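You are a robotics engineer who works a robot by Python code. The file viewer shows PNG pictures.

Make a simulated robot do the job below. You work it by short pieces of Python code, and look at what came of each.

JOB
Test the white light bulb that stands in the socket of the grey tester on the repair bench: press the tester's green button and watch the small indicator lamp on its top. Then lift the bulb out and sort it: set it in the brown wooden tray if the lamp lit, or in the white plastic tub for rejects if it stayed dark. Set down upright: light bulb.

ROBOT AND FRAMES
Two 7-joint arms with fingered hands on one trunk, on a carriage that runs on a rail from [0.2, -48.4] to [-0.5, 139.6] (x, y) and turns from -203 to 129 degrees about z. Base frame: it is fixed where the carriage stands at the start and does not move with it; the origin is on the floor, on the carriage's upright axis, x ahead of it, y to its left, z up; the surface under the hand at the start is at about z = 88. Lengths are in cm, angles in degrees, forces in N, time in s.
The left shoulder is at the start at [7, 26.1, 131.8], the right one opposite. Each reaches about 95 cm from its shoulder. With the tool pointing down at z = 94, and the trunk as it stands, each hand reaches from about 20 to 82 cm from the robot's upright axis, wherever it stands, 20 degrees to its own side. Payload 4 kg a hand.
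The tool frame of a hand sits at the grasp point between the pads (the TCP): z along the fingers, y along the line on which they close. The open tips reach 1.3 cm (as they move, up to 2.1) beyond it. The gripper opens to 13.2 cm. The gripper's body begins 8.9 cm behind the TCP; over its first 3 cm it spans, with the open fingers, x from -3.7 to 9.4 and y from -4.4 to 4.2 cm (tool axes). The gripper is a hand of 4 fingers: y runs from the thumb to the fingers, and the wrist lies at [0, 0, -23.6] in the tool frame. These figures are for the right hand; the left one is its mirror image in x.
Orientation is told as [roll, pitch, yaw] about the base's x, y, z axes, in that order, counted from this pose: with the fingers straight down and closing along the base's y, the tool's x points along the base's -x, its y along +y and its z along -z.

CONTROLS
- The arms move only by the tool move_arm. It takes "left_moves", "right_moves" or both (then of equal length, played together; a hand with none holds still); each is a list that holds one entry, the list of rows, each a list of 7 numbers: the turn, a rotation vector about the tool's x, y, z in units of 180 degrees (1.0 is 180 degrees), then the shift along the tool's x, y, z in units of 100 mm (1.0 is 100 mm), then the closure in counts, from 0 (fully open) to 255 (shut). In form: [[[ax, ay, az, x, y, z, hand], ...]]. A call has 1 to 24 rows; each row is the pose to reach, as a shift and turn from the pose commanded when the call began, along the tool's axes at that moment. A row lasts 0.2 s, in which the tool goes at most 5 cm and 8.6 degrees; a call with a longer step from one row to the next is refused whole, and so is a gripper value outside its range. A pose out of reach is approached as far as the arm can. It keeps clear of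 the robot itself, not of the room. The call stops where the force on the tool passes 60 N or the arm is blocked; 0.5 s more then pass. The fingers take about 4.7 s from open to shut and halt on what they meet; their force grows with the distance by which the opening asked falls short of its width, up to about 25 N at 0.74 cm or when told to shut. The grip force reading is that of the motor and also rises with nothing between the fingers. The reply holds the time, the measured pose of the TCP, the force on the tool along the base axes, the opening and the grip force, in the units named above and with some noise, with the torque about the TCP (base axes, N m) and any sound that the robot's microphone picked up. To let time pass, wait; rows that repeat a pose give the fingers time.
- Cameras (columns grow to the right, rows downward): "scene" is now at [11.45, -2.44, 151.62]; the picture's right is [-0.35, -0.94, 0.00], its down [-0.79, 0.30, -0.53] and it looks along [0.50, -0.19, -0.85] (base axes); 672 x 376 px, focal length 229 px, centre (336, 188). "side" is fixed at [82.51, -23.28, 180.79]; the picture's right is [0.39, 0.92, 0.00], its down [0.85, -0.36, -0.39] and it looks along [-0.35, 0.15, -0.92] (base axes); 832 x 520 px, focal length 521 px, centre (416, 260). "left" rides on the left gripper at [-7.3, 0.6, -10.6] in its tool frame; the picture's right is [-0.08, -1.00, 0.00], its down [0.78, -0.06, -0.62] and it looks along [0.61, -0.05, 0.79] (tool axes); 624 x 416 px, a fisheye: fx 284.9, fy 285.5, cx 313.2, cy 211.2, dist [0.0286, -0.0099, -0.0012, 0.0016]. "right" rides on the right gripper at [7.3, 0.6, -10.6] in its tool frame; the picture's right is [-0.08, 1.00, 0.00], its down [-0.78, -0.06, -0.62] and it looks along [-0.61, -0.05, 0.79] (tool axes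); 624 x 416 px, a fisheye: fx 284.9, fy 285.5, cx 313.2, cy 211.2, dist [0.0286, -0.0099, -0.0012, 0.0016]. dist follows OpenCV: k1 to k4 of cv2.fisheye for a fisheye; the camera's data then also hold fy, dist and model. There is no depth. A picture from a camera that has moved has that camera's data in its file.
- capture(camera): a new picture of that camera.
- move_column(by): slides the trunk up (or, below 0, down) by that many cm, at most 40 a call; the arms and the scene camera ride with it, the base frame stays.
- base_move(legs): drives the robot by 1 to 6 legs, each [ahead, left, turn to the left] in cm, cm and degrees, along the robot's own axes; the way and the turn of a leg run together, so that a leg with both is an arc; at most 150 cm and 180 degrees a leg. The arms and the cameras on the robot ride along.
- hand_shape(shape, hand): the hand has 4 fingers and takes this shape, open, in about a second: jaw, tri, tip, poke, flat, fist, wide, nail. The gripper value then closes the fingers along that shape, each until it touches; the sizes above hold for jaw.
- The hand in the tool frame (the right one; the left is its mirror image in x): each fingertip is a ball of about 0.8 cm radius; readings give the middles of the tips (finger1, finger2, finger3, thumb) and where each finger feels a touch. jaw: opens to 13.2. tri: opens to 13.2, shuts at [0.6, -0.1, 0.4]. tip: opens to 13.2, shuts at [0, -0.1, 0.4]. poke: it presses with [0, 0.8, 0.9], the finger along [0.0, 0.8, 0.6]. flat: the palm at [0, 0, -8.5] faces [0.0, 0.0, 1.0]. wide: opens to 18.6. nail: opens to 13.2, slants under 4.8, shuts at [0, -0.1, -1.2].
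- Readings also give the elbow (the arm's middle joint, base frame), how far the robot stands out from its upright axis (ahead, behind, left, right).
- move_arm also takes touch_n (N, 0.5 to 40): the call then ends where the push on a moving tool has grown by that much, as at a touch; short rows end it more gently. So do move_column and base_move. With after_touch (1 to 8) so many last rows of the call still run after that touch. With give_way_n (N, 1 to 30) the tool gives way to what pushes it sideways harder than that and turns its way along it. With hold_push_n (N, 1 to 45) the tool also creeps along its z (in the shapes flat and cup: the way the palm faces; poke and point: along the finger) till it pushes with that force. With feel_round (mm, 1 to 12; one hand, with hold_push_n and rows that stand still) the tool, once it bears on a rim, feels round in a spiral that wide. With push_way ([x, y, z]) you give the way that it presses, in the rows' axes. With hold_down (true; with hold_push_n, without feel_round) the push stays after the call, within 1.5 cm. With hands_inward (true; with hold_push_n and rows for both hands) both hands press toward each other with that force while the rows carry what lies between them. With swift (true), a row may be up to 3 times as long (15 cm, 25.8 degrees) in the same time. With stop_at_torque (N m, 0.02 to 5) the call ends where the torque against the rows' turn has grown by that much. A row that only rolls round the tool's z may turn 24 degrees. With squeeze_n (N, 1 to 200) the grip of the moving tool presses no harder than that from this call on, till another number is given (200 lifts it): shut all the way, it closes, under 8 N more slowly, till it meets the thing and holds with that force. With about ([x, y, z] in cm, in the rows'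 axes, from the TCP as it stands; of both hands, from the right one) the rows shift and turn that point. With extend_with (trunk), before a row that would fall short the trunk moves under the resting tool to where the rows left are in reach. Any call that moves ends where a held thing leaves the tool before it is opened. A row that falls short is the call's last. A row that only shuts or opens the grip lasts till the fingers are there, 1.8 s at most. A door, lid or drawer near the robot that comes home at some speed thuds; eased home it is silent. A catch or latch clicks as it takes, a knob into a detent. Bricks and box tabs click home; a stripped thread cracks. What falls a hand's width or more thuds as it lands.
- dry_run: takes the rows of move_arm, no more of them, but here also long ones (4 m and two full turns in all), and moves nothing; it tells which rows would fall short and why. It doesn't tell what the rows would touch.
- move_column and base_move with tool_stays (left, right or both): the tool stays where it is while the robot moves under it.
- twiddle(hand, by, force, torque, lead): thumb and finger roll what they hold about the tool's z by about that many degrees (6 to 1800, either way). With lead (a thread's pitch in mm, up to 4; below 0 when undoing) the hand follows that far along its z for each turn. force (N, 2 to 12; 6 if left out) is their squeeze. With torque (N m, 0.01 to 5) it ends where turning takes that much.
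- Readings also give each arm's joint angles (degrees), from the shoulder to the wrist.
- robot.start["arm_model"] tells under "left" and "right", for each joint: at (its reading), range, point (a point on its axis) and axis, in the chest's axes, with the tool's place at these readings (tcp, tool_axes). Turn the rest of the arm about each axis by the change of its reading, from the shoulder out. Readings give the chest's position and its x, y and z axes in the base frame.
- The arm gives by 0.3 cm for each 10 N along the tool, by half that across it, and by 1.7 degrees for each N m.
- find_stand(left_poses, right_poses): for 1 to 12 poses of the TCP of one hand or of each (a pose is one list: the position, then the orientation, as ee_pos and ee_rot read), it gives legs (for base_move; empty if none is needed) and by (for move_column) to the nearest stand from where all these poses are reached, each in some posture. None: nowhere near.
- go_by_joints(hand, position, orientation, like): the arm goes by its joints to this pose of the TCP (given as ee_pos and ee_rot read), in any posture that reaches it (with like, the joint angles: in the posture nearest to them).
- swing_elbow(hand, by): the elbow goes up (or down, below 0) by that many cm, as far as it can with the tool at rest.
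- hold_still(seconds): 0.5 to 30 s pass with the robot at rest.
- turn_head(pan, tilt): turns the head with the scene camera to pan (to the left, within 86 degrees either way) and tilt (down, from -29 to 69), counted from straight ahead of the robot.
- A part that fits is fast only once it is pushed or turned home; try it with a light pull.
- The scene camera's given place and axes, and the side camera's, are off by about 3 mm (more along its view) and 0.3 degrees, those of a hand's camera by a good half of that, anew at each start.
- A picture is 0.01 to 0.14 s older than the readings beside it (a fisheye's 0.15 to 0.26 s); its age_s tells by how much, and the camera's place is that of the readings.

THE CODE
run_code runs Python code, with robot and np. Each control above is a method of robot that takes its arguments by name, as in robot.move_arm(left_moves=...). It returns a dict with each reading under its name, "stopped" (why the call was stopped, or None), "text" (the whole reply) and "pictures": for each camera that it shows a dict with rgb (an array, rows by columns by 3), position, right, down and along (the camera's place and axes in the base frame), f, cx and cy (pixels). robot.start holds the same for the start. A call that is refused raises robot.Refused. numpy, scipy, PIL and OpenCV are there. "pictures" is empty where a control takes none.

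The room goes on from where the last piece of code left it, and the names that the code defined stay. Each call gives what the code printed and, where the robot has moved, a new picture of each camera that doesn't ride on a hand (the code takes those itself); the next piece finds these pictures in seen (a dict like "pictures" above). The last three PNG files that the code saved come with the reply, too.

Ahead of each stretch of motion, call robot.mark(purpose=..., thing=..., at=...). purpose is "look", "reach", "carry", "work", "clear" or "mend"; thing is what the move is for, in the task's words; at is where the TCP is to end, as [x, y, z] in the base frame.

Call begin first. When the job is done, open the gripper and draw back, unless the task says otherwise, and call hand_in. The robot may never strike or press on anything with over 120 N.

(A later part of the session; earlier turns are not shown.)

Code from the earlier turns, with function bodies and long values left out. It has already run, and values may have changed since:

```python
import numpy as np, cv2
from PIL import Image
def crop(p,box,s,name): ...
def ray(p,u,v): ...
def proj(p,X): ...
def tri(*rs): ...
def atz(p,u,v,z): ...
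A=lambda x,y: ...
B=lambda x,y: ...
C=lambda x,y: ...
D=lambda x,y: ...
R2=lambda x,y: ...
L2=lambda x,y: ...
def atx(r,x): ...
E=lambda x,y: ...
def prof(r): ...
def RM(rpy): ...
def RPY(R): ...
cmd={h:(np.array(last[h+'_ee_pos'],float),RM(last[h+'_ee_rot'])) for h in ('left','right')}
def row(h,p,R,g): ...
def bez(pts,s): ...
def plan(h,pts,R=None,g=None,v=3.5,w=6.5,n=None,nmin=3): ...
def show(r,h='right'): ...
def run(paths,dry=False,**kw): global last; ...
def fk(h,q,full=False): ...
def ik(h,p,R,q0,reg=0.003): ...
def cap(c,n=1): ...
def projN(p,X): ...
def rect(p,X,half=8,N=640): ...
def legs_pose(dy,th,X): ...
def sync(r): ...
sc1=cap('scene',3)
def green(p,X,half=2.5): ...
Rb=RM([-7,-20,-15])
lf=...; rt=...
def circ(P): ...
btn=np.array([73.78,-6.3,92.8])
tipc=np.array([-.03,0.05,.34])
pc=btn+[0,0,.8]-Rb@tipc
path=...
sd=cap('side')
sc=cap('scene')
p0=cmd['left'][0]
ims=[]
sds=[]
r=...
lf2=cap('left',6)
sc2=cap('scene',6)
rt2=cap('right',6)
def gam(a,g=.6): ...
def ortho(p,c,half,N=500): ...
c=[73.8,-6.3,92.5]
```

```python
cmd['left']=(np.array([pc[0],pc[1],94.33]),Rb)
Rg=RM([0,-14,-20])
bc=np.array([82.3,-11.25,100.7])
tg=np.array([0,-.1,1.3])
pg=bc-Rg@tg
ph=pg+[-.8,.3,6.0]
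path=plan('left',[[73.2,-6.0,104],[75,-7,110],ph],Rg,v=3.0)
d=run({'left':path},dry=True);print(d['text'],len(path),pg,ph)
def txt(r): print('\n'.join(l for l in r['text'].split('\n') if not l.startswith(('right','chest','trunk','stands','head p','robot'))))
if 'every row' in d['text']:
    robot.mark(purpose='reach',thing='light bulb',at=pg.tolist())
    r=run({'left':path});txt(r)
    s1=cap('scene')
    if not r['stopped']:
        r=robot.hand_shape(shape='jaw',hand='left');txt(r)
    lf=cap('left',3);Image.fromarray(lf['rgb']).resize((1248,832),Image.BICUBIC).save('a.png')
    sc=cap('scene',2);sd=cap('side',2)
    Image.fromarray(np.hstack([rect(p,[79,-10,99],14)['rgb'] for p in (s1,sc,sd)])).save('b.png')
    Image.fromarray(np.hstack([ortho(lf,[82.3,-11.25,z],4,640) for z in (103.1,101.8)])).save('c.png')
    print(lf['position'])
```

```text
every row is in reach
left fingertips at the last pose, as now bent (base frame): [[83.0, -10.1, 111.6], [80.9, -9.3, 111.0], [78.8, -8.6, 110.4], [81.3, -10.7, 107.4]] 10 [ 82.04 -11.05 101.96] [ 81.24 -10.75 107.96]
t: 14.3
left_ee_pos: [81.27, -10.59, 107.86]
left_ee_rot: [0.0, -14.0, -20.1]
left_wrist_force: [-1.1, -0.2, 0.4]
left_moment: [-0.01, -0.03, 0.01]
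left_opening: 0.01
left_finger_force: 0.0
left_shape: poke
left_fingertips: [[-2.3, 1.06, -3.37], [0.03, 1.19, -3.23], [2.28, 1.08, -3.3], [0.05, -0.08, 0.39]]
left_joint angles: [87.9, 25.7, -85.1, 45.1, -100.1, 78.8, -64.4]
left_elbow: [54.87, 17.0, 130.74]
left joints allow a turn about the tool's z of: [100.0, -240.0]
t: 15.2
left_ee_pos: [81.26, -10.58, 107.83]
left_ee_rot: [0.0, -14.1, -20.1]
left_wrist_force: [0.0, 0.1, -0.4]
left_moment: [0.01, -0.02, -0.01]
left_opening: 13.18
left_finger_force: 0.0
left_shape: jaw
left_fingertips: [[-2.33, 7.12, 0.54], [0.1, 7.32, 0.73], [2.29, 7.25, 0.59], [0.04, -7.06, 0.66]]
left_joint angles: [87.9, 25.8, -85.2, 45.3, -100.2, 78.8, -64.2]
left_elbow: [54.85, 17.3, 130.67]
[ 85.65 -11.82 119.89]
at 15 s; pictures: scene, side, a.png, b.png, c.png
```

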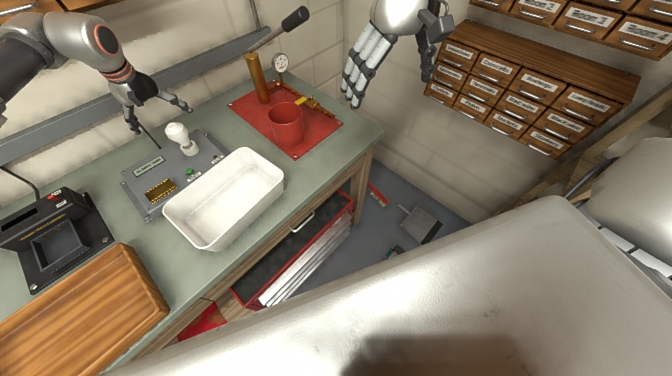

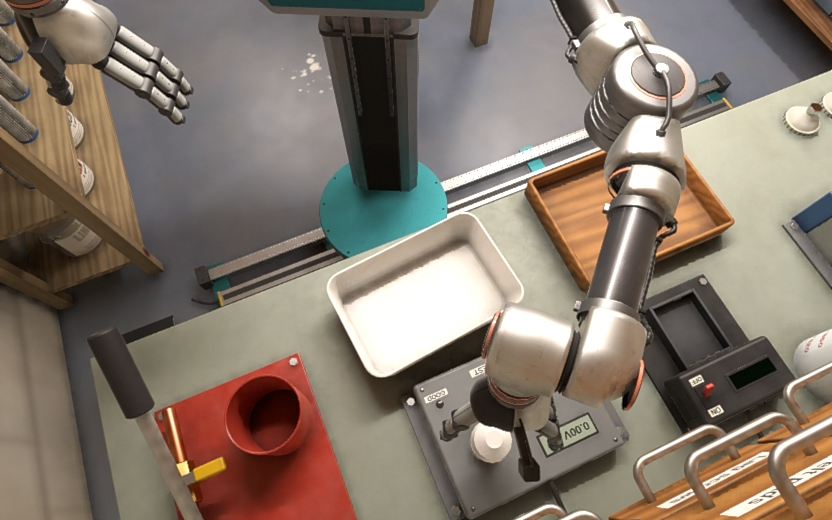

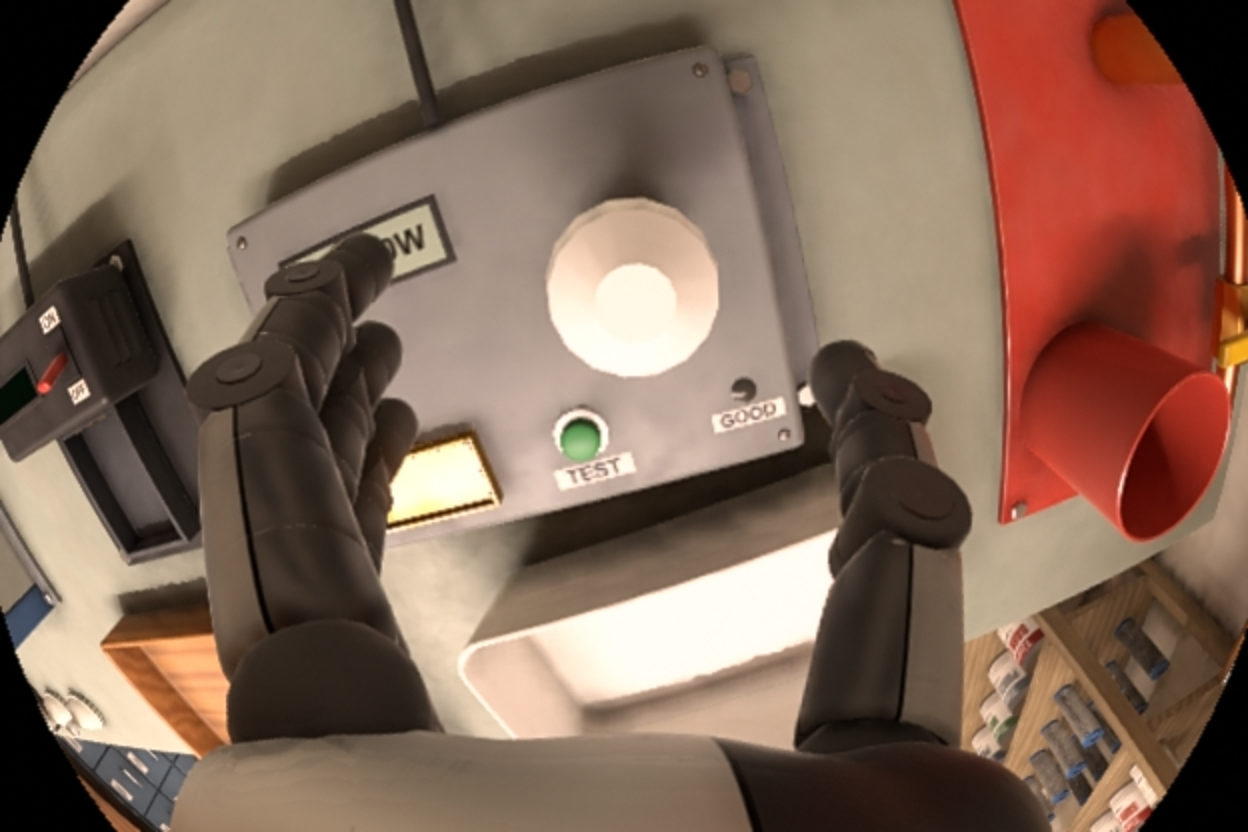

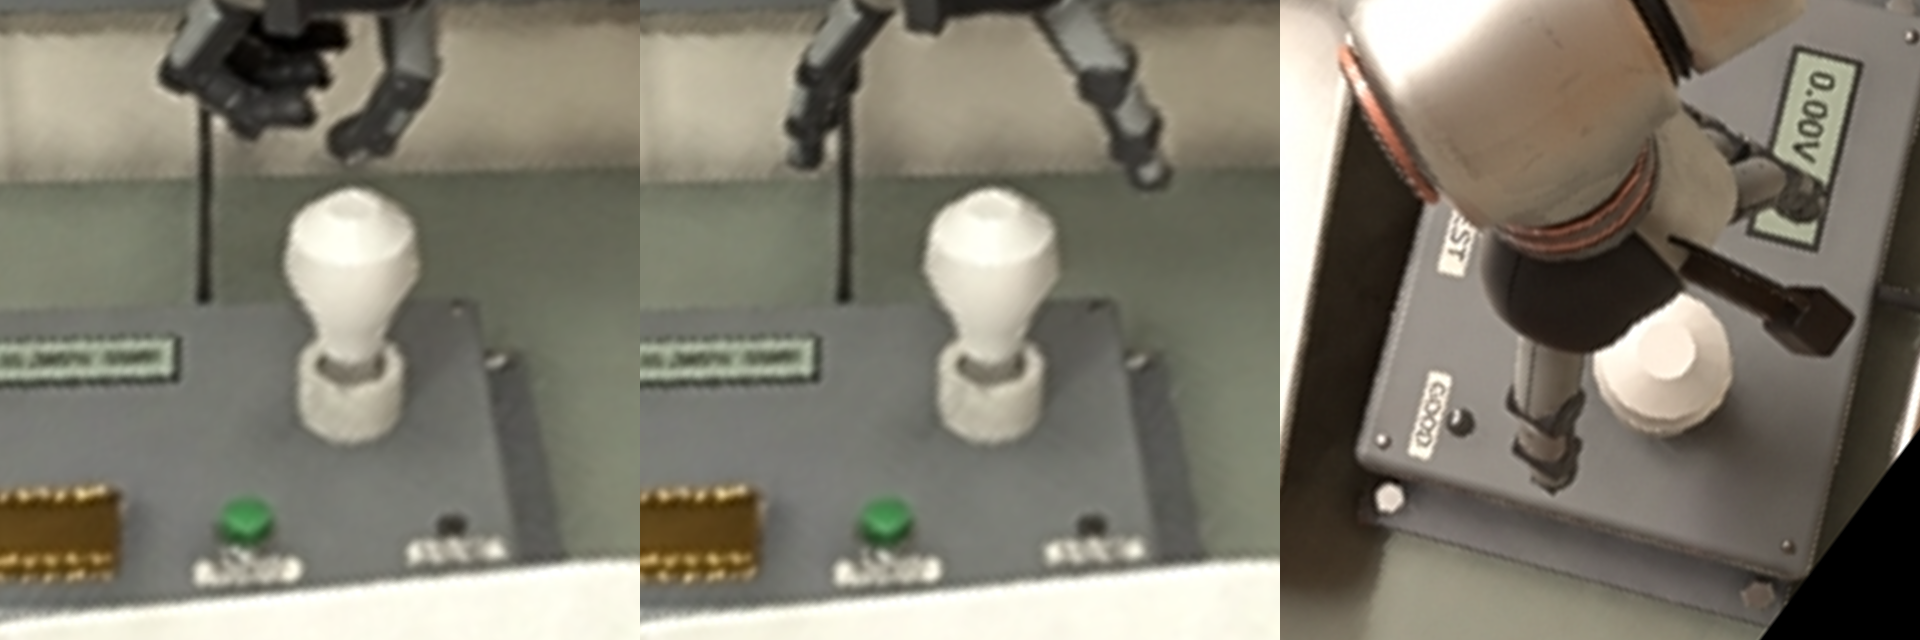

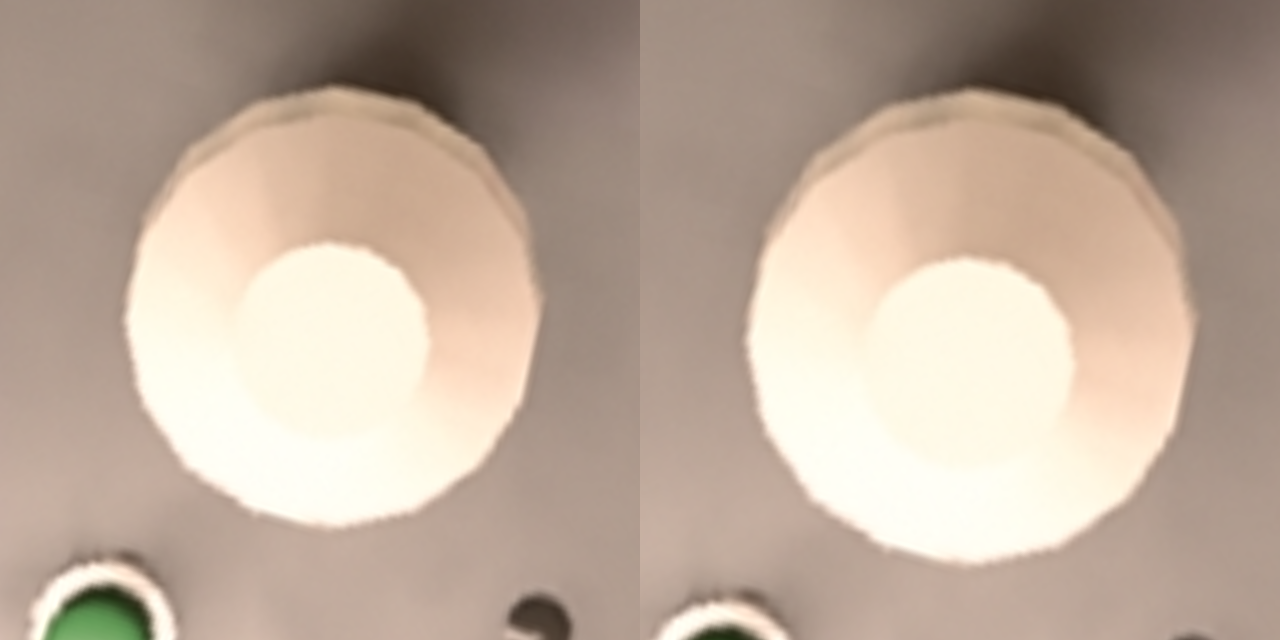

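```python
lf_h,sc_h,sd_h=lf,sc,sd
cmd['left']=(np.array([81.265,-10.585,107.85]),RM([0,-14.05,-20.1]))
bc=np.array([82.06,-11.38,100.6])
pg=bc-Rg@tg
path=plan('left',[pg+[-.1,0,2.5],pg],Rg,g=105,n=10)
r=run({'left':path},squeeze_n=6);txt(r)
def tips(r): return np.array(r['left_ee_pos'])+np.array(r['left_fingertips'])@RM(r['left_ee_rot']).T
print(tips(r),pg)
lf=cap('left',3);Image.fromarray(lf['rgb']).resize((1248,832),Image.BICUBIC).save('a.png')
sc=cap('scene',2);sd=cap('side',2)
Image.fromarray(np.hstack([rect(p,[82,-11.3,99],9)['rgb'] for p in (sc,sd)])).save('b.png')
Image.fromarray(np.hstack([ortho(lf,[82.06,-11.38,z],4,640) for z in (103.1,101.8)])).save('c.png')
```

```text
t: 17.8
left_ee_pos: [81.8, -11.3, 101.85]
left_ee_rot: [0.0, -14.1, -20.1]
left_wrist_force: [1.0, 0.0, -0.5]
left_moment: [0.0, -0.03, -0.02]
left_opening: 8.02
left_finger_force: 4.6
left_shape: jaw
left_fingertips: [[-2.29, 4.63, 0.49], [-0.01, 4.74, 0.45], [2.33, 4.68, 0.6], [-0.02, -5.11, 0.44]]
left_joint angles: [83.2, 23.3, -85.6, 40.5, -101.0, 73.4, -66.0]
left_elbow: [54.72, 15.45, 127.96]
left joints allow a turn about the tool's z of: [100.0, -240.0]
[[ 85.59  -7.76 101.93]
 [ 83.54  -6.89 101.42]
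 [ 81.42  -6.18 100.7 ]
 [ 80.16 -16.14 101.43]] [ 81.8  -11.18 101.86]
at 18 s; pictures: scene, side, a.png, b.png, c.png
```

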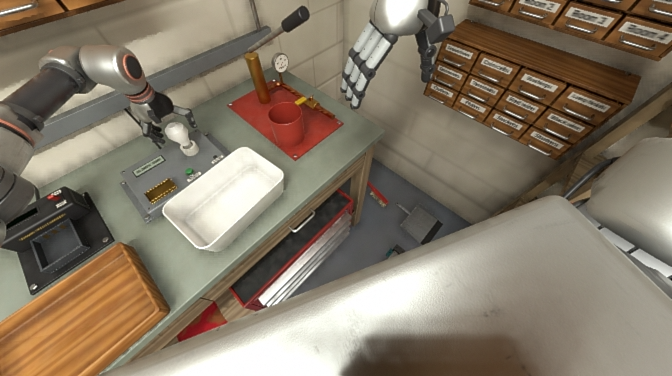

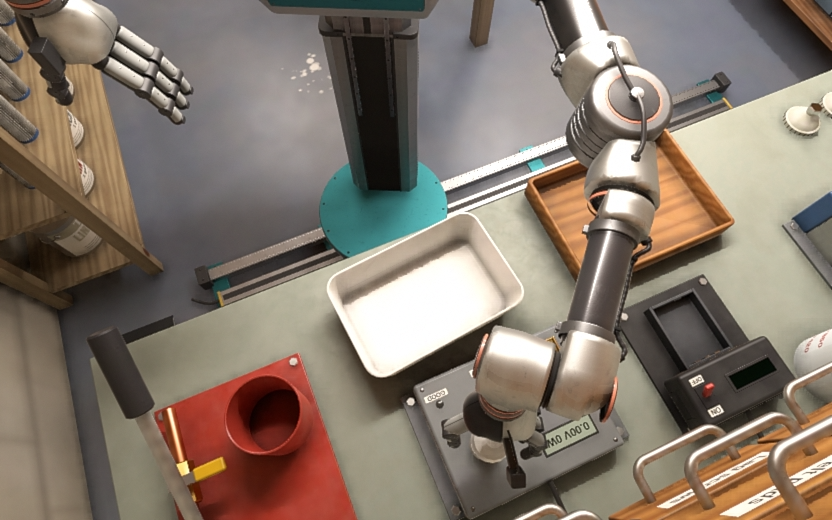

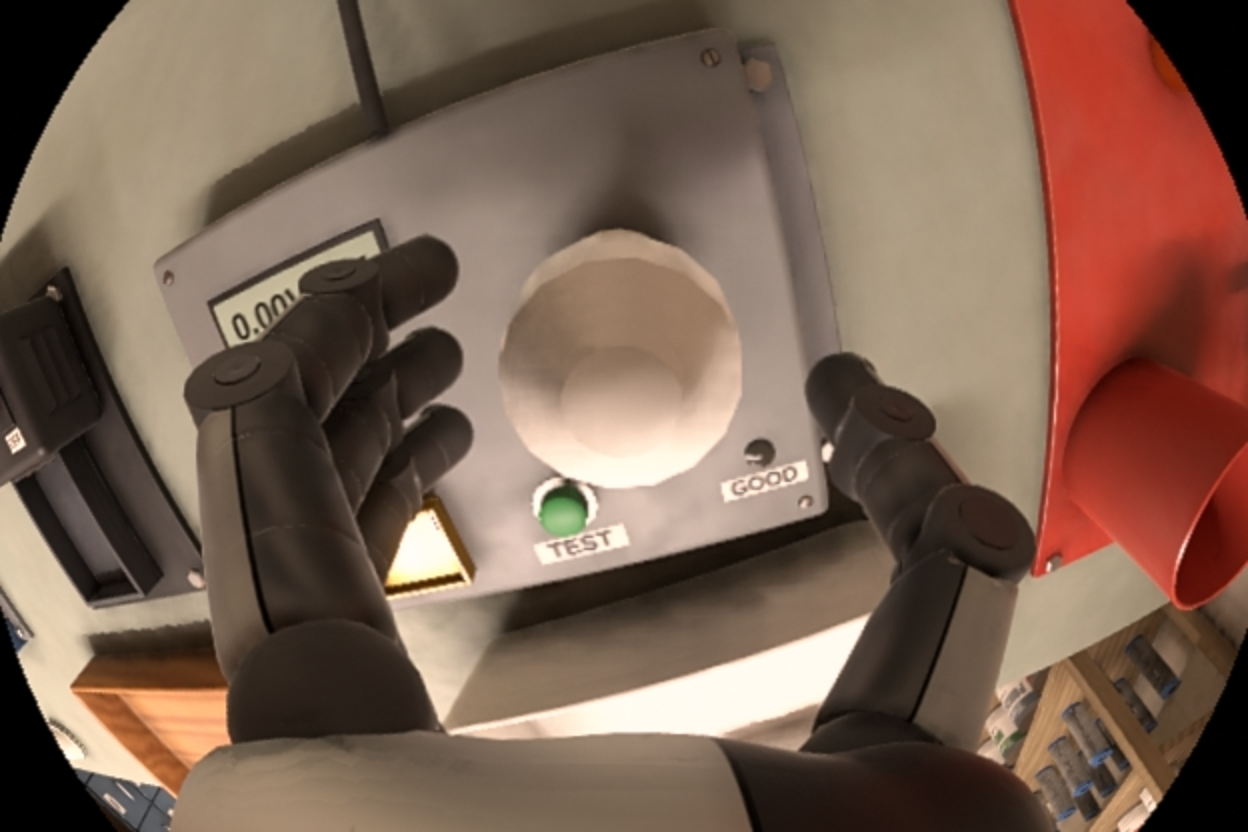

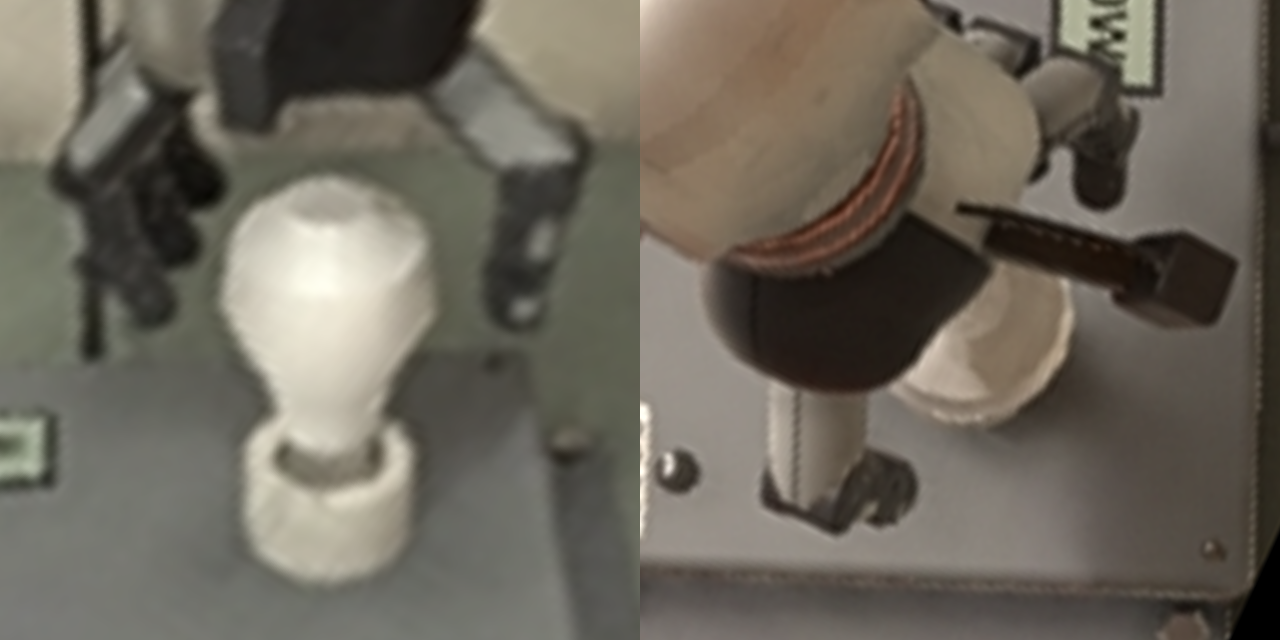

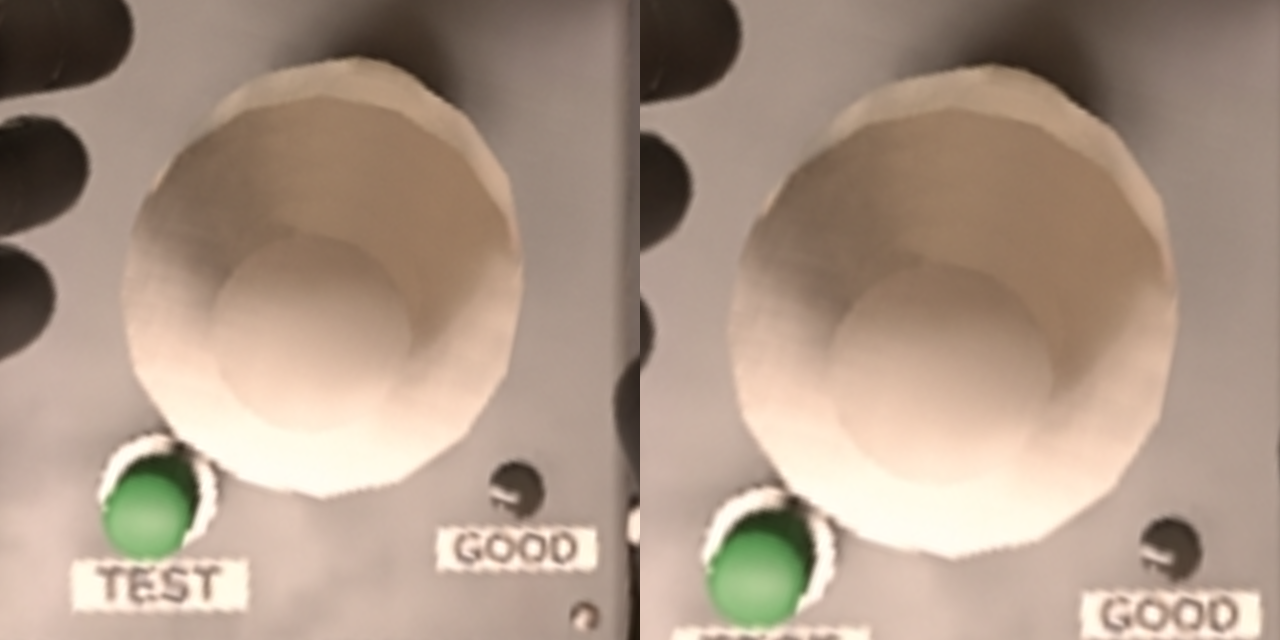

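```python
lf_g0,sc_g0=lf,sc
p0=cmd['left'][0];pg2=p0+[.2,.2,-.55]
path=[(p0+(pg2-p0)*.5,Rg,112),(pg2,Rg,120),(pg2,Rg,255)]
r=run({'left':path},squeeze_n=6);txt(r);print(tips(r))
lf=cap('left',3);Image.fromarray(lf['rgb']).resize((1248,832),Image.BICUBIC).save('a.png')
sc=cap('scene',3);sd=cap('side',2)
Image.fromarray(np.hstack([rect(p,[82,-11.3,99],9)['rgb'] for p in (sc,sd)])).save('b.png')
Image.fromarray(np.hstack([ortho(lf,[82.06,-11.38,z],4,640) for z in (103.1,101.8)])).save('c.png')
```

```text
t: 20.8
left_ee_pos: [81.98, -11.0, 101.29]
left_ee_rot: [0.0, -14.1, -20.1]
left_wrist_force: [0.0, -0.3, -0.8]
left_moment: [-0.01, 0.0, 0.01]
left_opening: 4.91
left_finger_force: 6.2
left_shape: jaw
left_fingertips: [[-2.3, 2.52, 0.48], [-0.07, 3.37, 0.48], [2.3, 2.7, 0.51], [-0.01, -3.82, 0.34]]
left_touch: [[-1.79, 2.03, 0.53], [0.1, 2.66, 0.67], [2.01, 2.19, 0.54], [-0.09, -3.15, 0.5]]
left_joint angles: [82.7, 23.2, -85.6, 39.8, -101.0, 72.9, -66.6]
left_elbow: [54.86, 15.47, 127.46]
left joints allow a turn about the tool's z of: [100.0, -240.0]
[[ 85.05  -9.44 101.38]
 [ 83.31  -7.9  100.84]
 [ 80.93  -7.74 100.24]
 [ 80.75 -14.62 100.96]]
at 21 s; pictures: scene, side, a.png, b.png, c.png
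```

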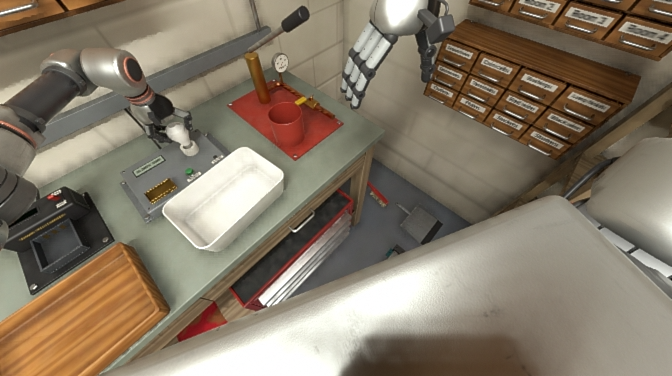

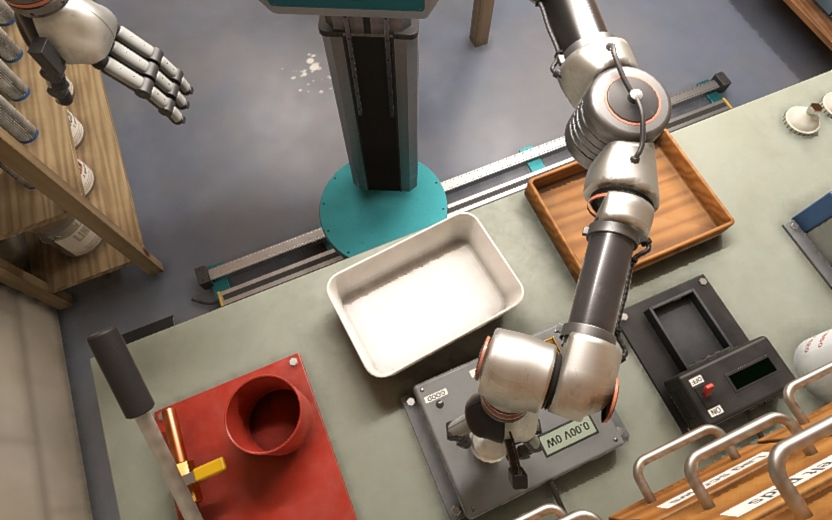

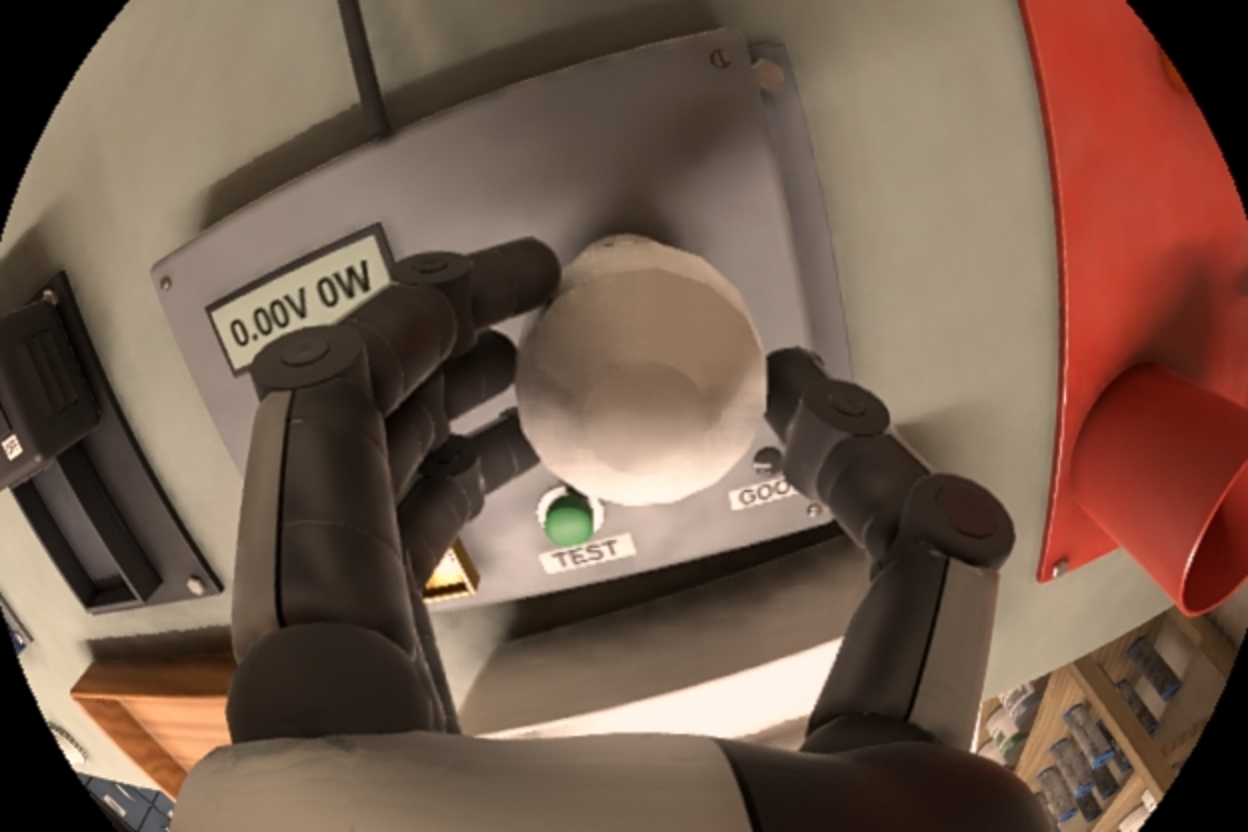

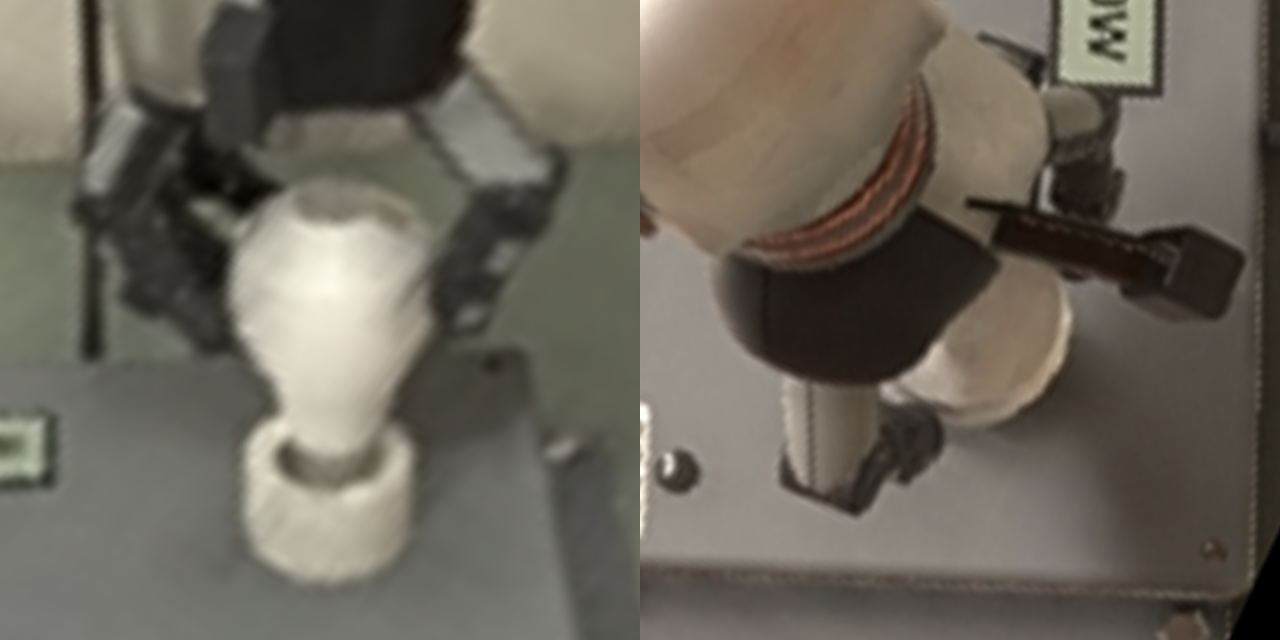

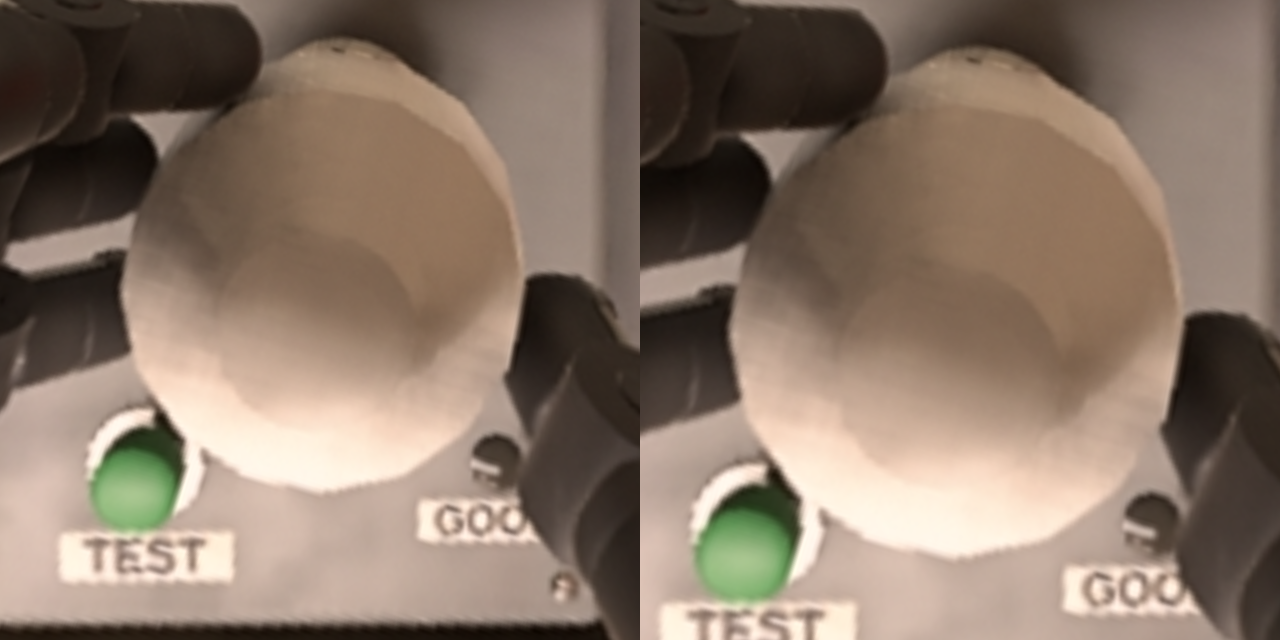

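```python
lf_g1=lf
place=np.array([55.8,-9.9,97.6])
robot.mark(purpose='carry',thing='light bulb',at=place.tolist())
path=[(pg2+[0,0,z],Rg,255) for z in (.25,.7,1.2,1.7,2.2,2.7,3.2,3.7,4.2,4.7)]
r=run({'left':path},touch_n=6);txt(r);print(tips(r))
lf=cap('left',3);Image.fromarray(np.hstack([lf_g1['rgb'],lf['rgb']])).save('a.png')
sc=cap('scene',3);sd=cap('side',2)
Image.fromarray(np.hstack([rect(p,[82,-11.3,101],10)['rgb'] for p in (sc,sd)])).save('b.png')
```

```text
t: 23.1
left_ee_pos: [82.06, -11.08, 106.0]
left_ee_rot: [0.0, -14.1, -20.1]
left_wrist_force: [0.9, -0.3, -0.6]
left_moment: [0.01, -0.01, 0.01]
left_opening: 4.91
left_finger_force: 5.9
left_shape: jaw
left_fingertips: [[-2.3, 2.52, 0.48], [-0.07, 3.37, 0.48], [2.3, 2.7, 0.51], [-0.01, -3.82, 0.34]]
left_touch: [[-1.79, 1.99, 0.48], [0.13, 2.67, 0.63], [1.98, 2.16, 0.47], [-0.15, -3.15, 0.61]]
left_joint angles: [86.5, 24.0, -85.1, 41.5, -100.3, 76.9, -66.2]
left_elbow: [54.86, 15.94, 129.97]
left joints allow a turn about the tool's z of: [100.0, -240.0]
[[ 85.13  -9.52 106.09]
 [ 83.39  -7.98 105.55]
 [ 81.01  -7.82 104.95]
 [ 80.83 -14.7  105.67]]
at 23 s; pictures: scene, side, a.png, b.png
```

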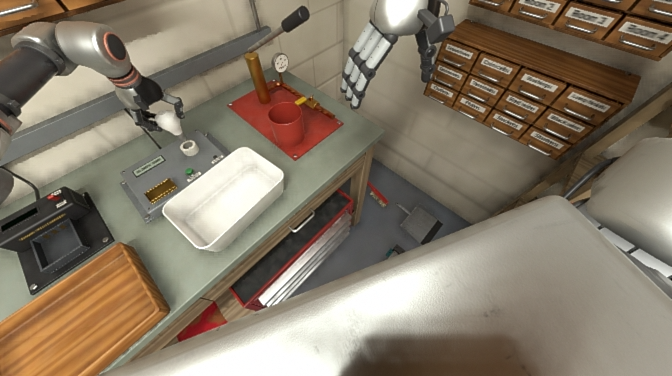

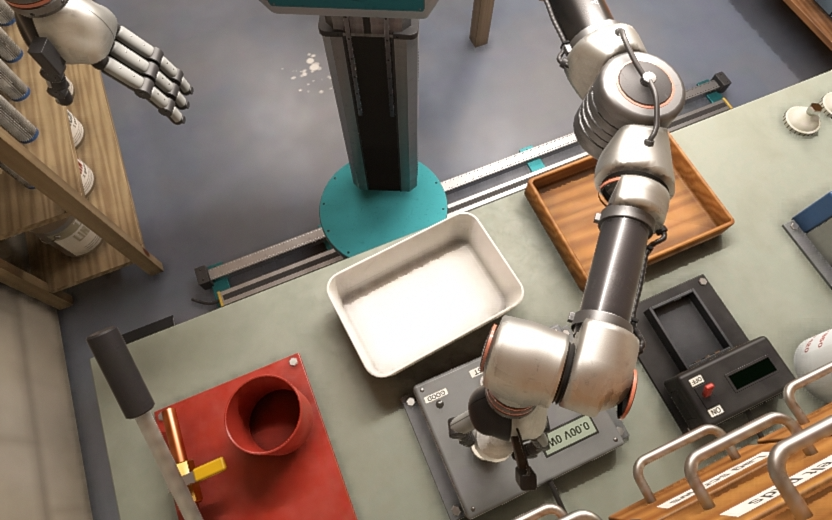

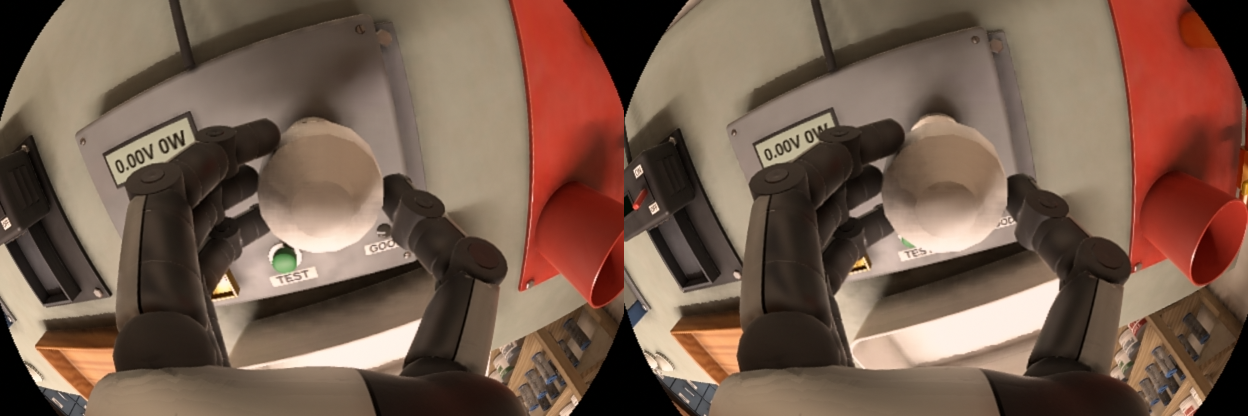

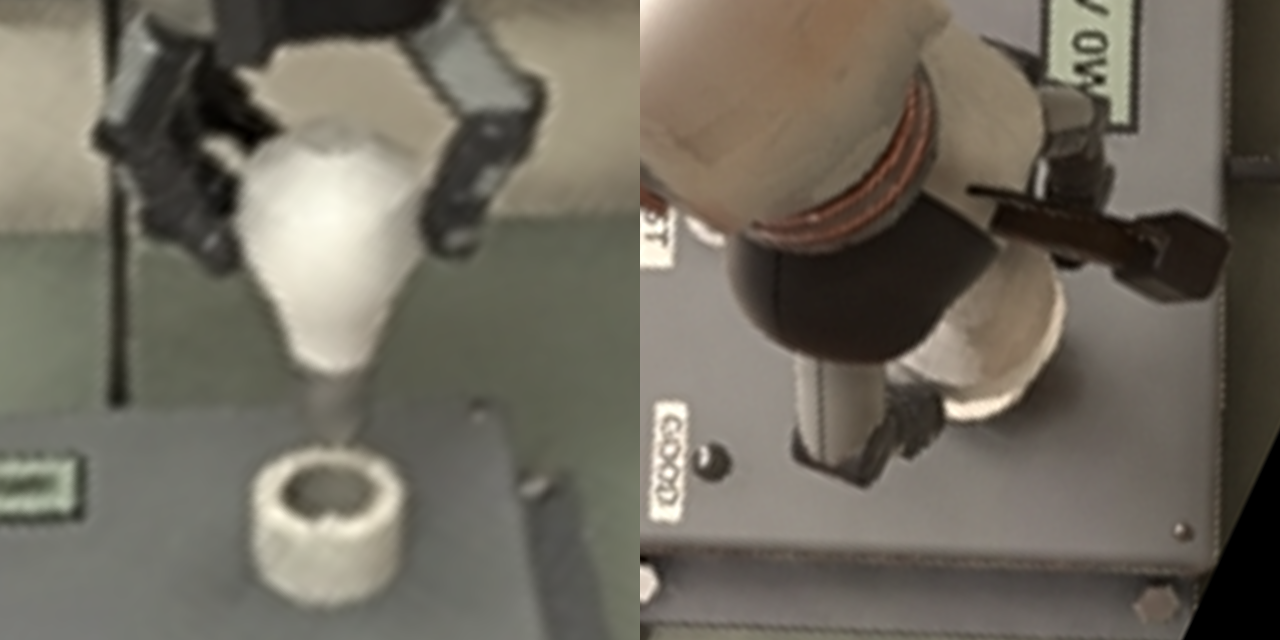

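```python
lf_g2=lf
pv=np.array([56.0,-8.5,100.0])
path=plan('left',[[80,-11,113],[57,-8.6,114],[55.5,-8.5,111],pv],Rg,v=2.8)
print(np.array([q[0] for q in path]))
d=run({'left':path},dry=True);print(d['text'])
if 'every row' in d['text']:
    robot.mark(purpose='carry',thing='light bulb',at=[56.0,-8.5,97.5])
    r=run({'left':path});txt(r);print(tips(r))
    lf=cap('left',3);Image.fromarray(np.hstack([lf_g1['rgb'],lf['rgb']])).save('a.png')
    sc=cap('scene',5);sd=cap('side',3);rt=cap('right',5)
    V=[rect(p,[56.05,-8.8,96],8) for p in (sc,rt,sd)]
    Image.fromarray(np.hstack([v['rgb'] for v in V])).save('b.png')
```

```text
[[ 81.92 -10.98 106.26]
 [ 81.58 -10.96 106.93]
 [ 80.83 -10.92 107.85]
 [ 79.59 -10.82 108.81]
 [ 77.93 -10.67 109.69]
 [ 75.91 -10.49 110.46]
 [ 73.62 -10.27 111.08]
 [ 71.12 -10.03 111.52]
 [ 68.49  -9.77 111.78]
 [ 65.8   -9.51 111.79]
 [ 63.12  -9.24 111.51]
 [ 60.57  -8.99 110.81]
 [ 58.39  -8.77 109.54]
 [ 56.91  -8.62 107.69]
 [ 56.22  -8.54 105.65]
 [ 55.98  -8.51 103.77]
 [ 55.94  -8.5  102.2 ]
 [ 55.96  -8.5  101.01]
 [ 55.99  -8.5  100.26]
 [ 56.    -8.5  100.  ]]
every row is in reach
left fingertips at the last pose, as now bent (base frame): [[59.0, -7.1, 100.0], [57.2, -5.5, 99.5], [54.9, -5.4, 98.9], [54.8, -12.2, 99.7]]
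t: 27.4
left_ee_pos: [55.9, -8.65, 100.03]
left_ee_rot: [0.0, -14.0, -20.1]
left_wrist_force: [-0.8, -0.1, 1.0]
left_moment: [-0.02, 0.01, -0.02]
left_opening: 4.91
left_finger_force: 6.0
left_shape: jaw
left_fingertips: [[-2.3, 2.52, 0.48], [-0.07, 3.37, 0.48], [2.3, 2.7, 0.51], [-0.01, -3.82, 0.34]]
left_touch: [[-1.83, 2.0, 0.49], [0.07, 2.7, 0.65], [2.07, 2.21, 0.65], [-0.05, -3.05, 0.56]]
left_joint angles: [82.6, 39.2, -91.7, 104.2, -110.6, 80.8, -17.2]
left_elbow: [54.38, 26.01, 127.5]
left joints allow a turn about the tool's z of: [160.0, -210.0]
[[ 58.97  -7.09 100.12]
 [ 57.23  -5.55  99.58]
 [ 54.85  -5.39  98.98]
 [ 54.67 -12.27  99.7 ]]
at 27 s; pictures: scene, side, a.png, b.png
```

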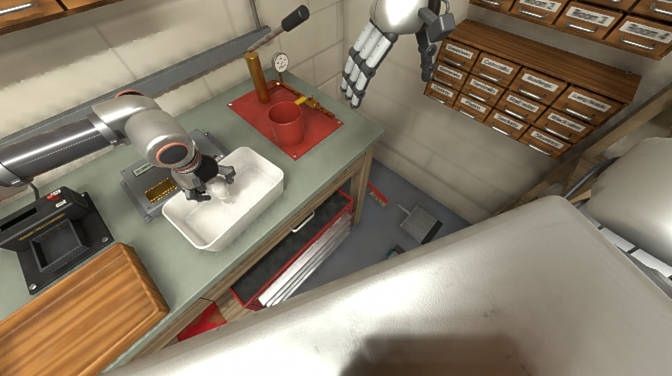

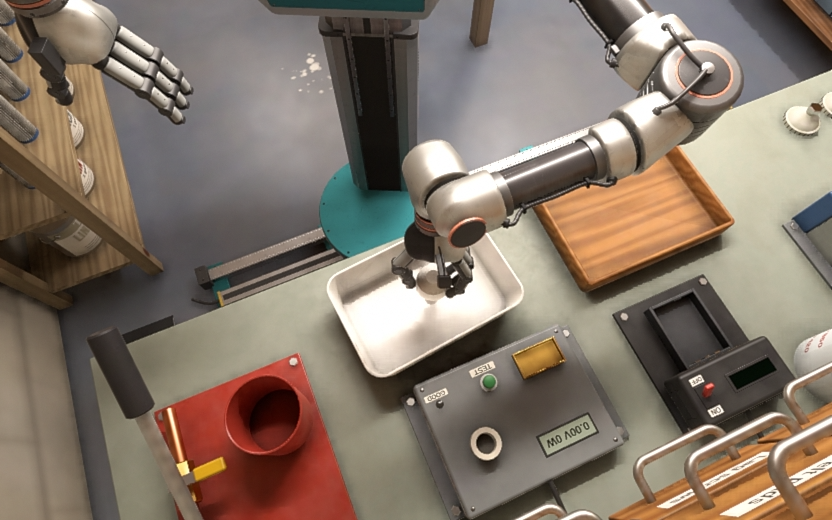

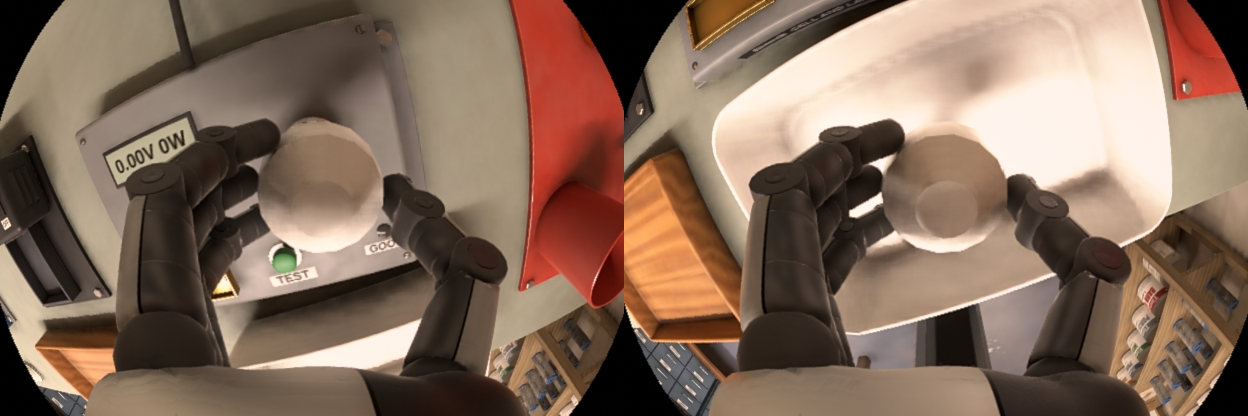

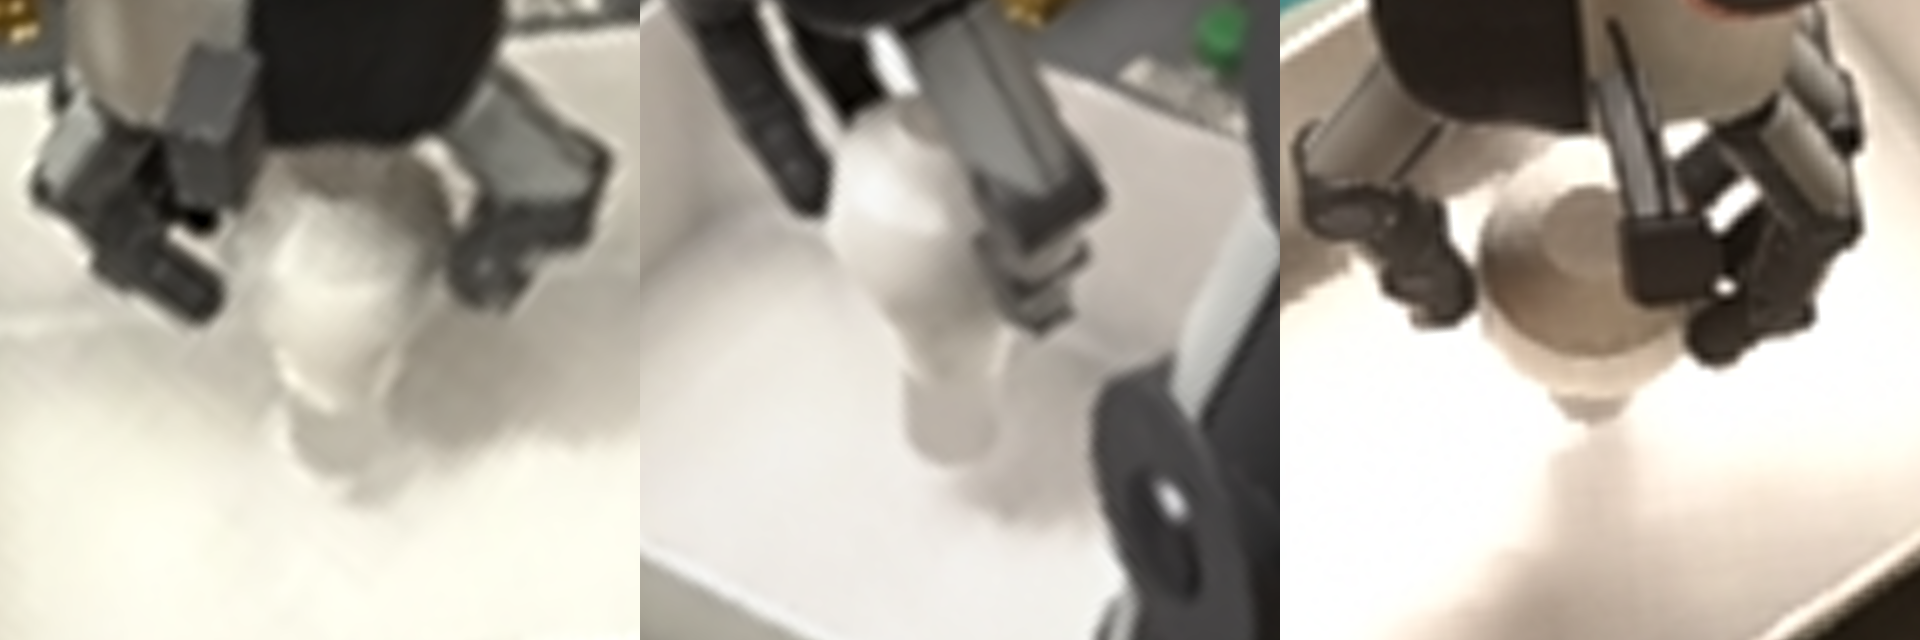

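```python
zs=[99.6,99.15,98.75,98.45,98.25]+list(np.arange(98.1,96.55,-.1))
r=run({'left':[(np.array([pv[0],pv[1],z]),Rg,255) for z in zs]},touch_n=1.5);txt(r);print(tips(r))
lf_p=lf
lf=cap('left',3);Image.fromarray(np.hstack([lf_p['rgb'],lf['rgb']])).save('a.png')
sc=cap('scene',5);sd=cap('side',3);rt=cap('right',5)
V=[rect(p,[56.05,-8.8,93.5],8) for p in (sc,rt,sd)]
Image.fromarray(np.hstack([v['rgb'] for v in V])).save('b.png')
```

```text
t: 31.9
left_ee_pos: [55.87, -8.61, 96.8]
left_ee_rot: [0.0, -14.1, -20.1]
left_wrist_force: [-0.2, -0.1, 0.9]
left_moment: [0.01, 0.01, -0.01]
left_opening: 4.92
left_finger_force: 5.8
left_shape: jaw
left_fingertips: [[-2.3, 2.52, 0.48], [-0.07, 3.37, 0.48], [2.3, 2.7, 0.51], [-0.01, -3.82, 0.34]]
left_touch: [[-1.87, 2.08, 0.51], [0.15, 2.7, 0.63], [2.05, 2.15, 0.49], [-0.02, -3.09, 0.5]]
left_joint angles: [79.9, 38.8, -92.9, 102.9, -113.4, 78.4, -17.0]
left_elbow: [54.4, 25.67, 126.03]
left joints allow a turn about the tool's z of: [160.0, -220.0]
stopped in row 20 (left hand): the force on the tool changed by as much as was asked; the commanded pose now lies on the row's line, as far along as the tool got
[[ 58.94  -7.05  96.89]
 [ 57.2   -5.51  96.35]
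 [ 54.82  -5.35  95.75]
 [ 54.64 -12.23  96.47]]
at 32 s; pictures: scene, side, a.png, b.png
```

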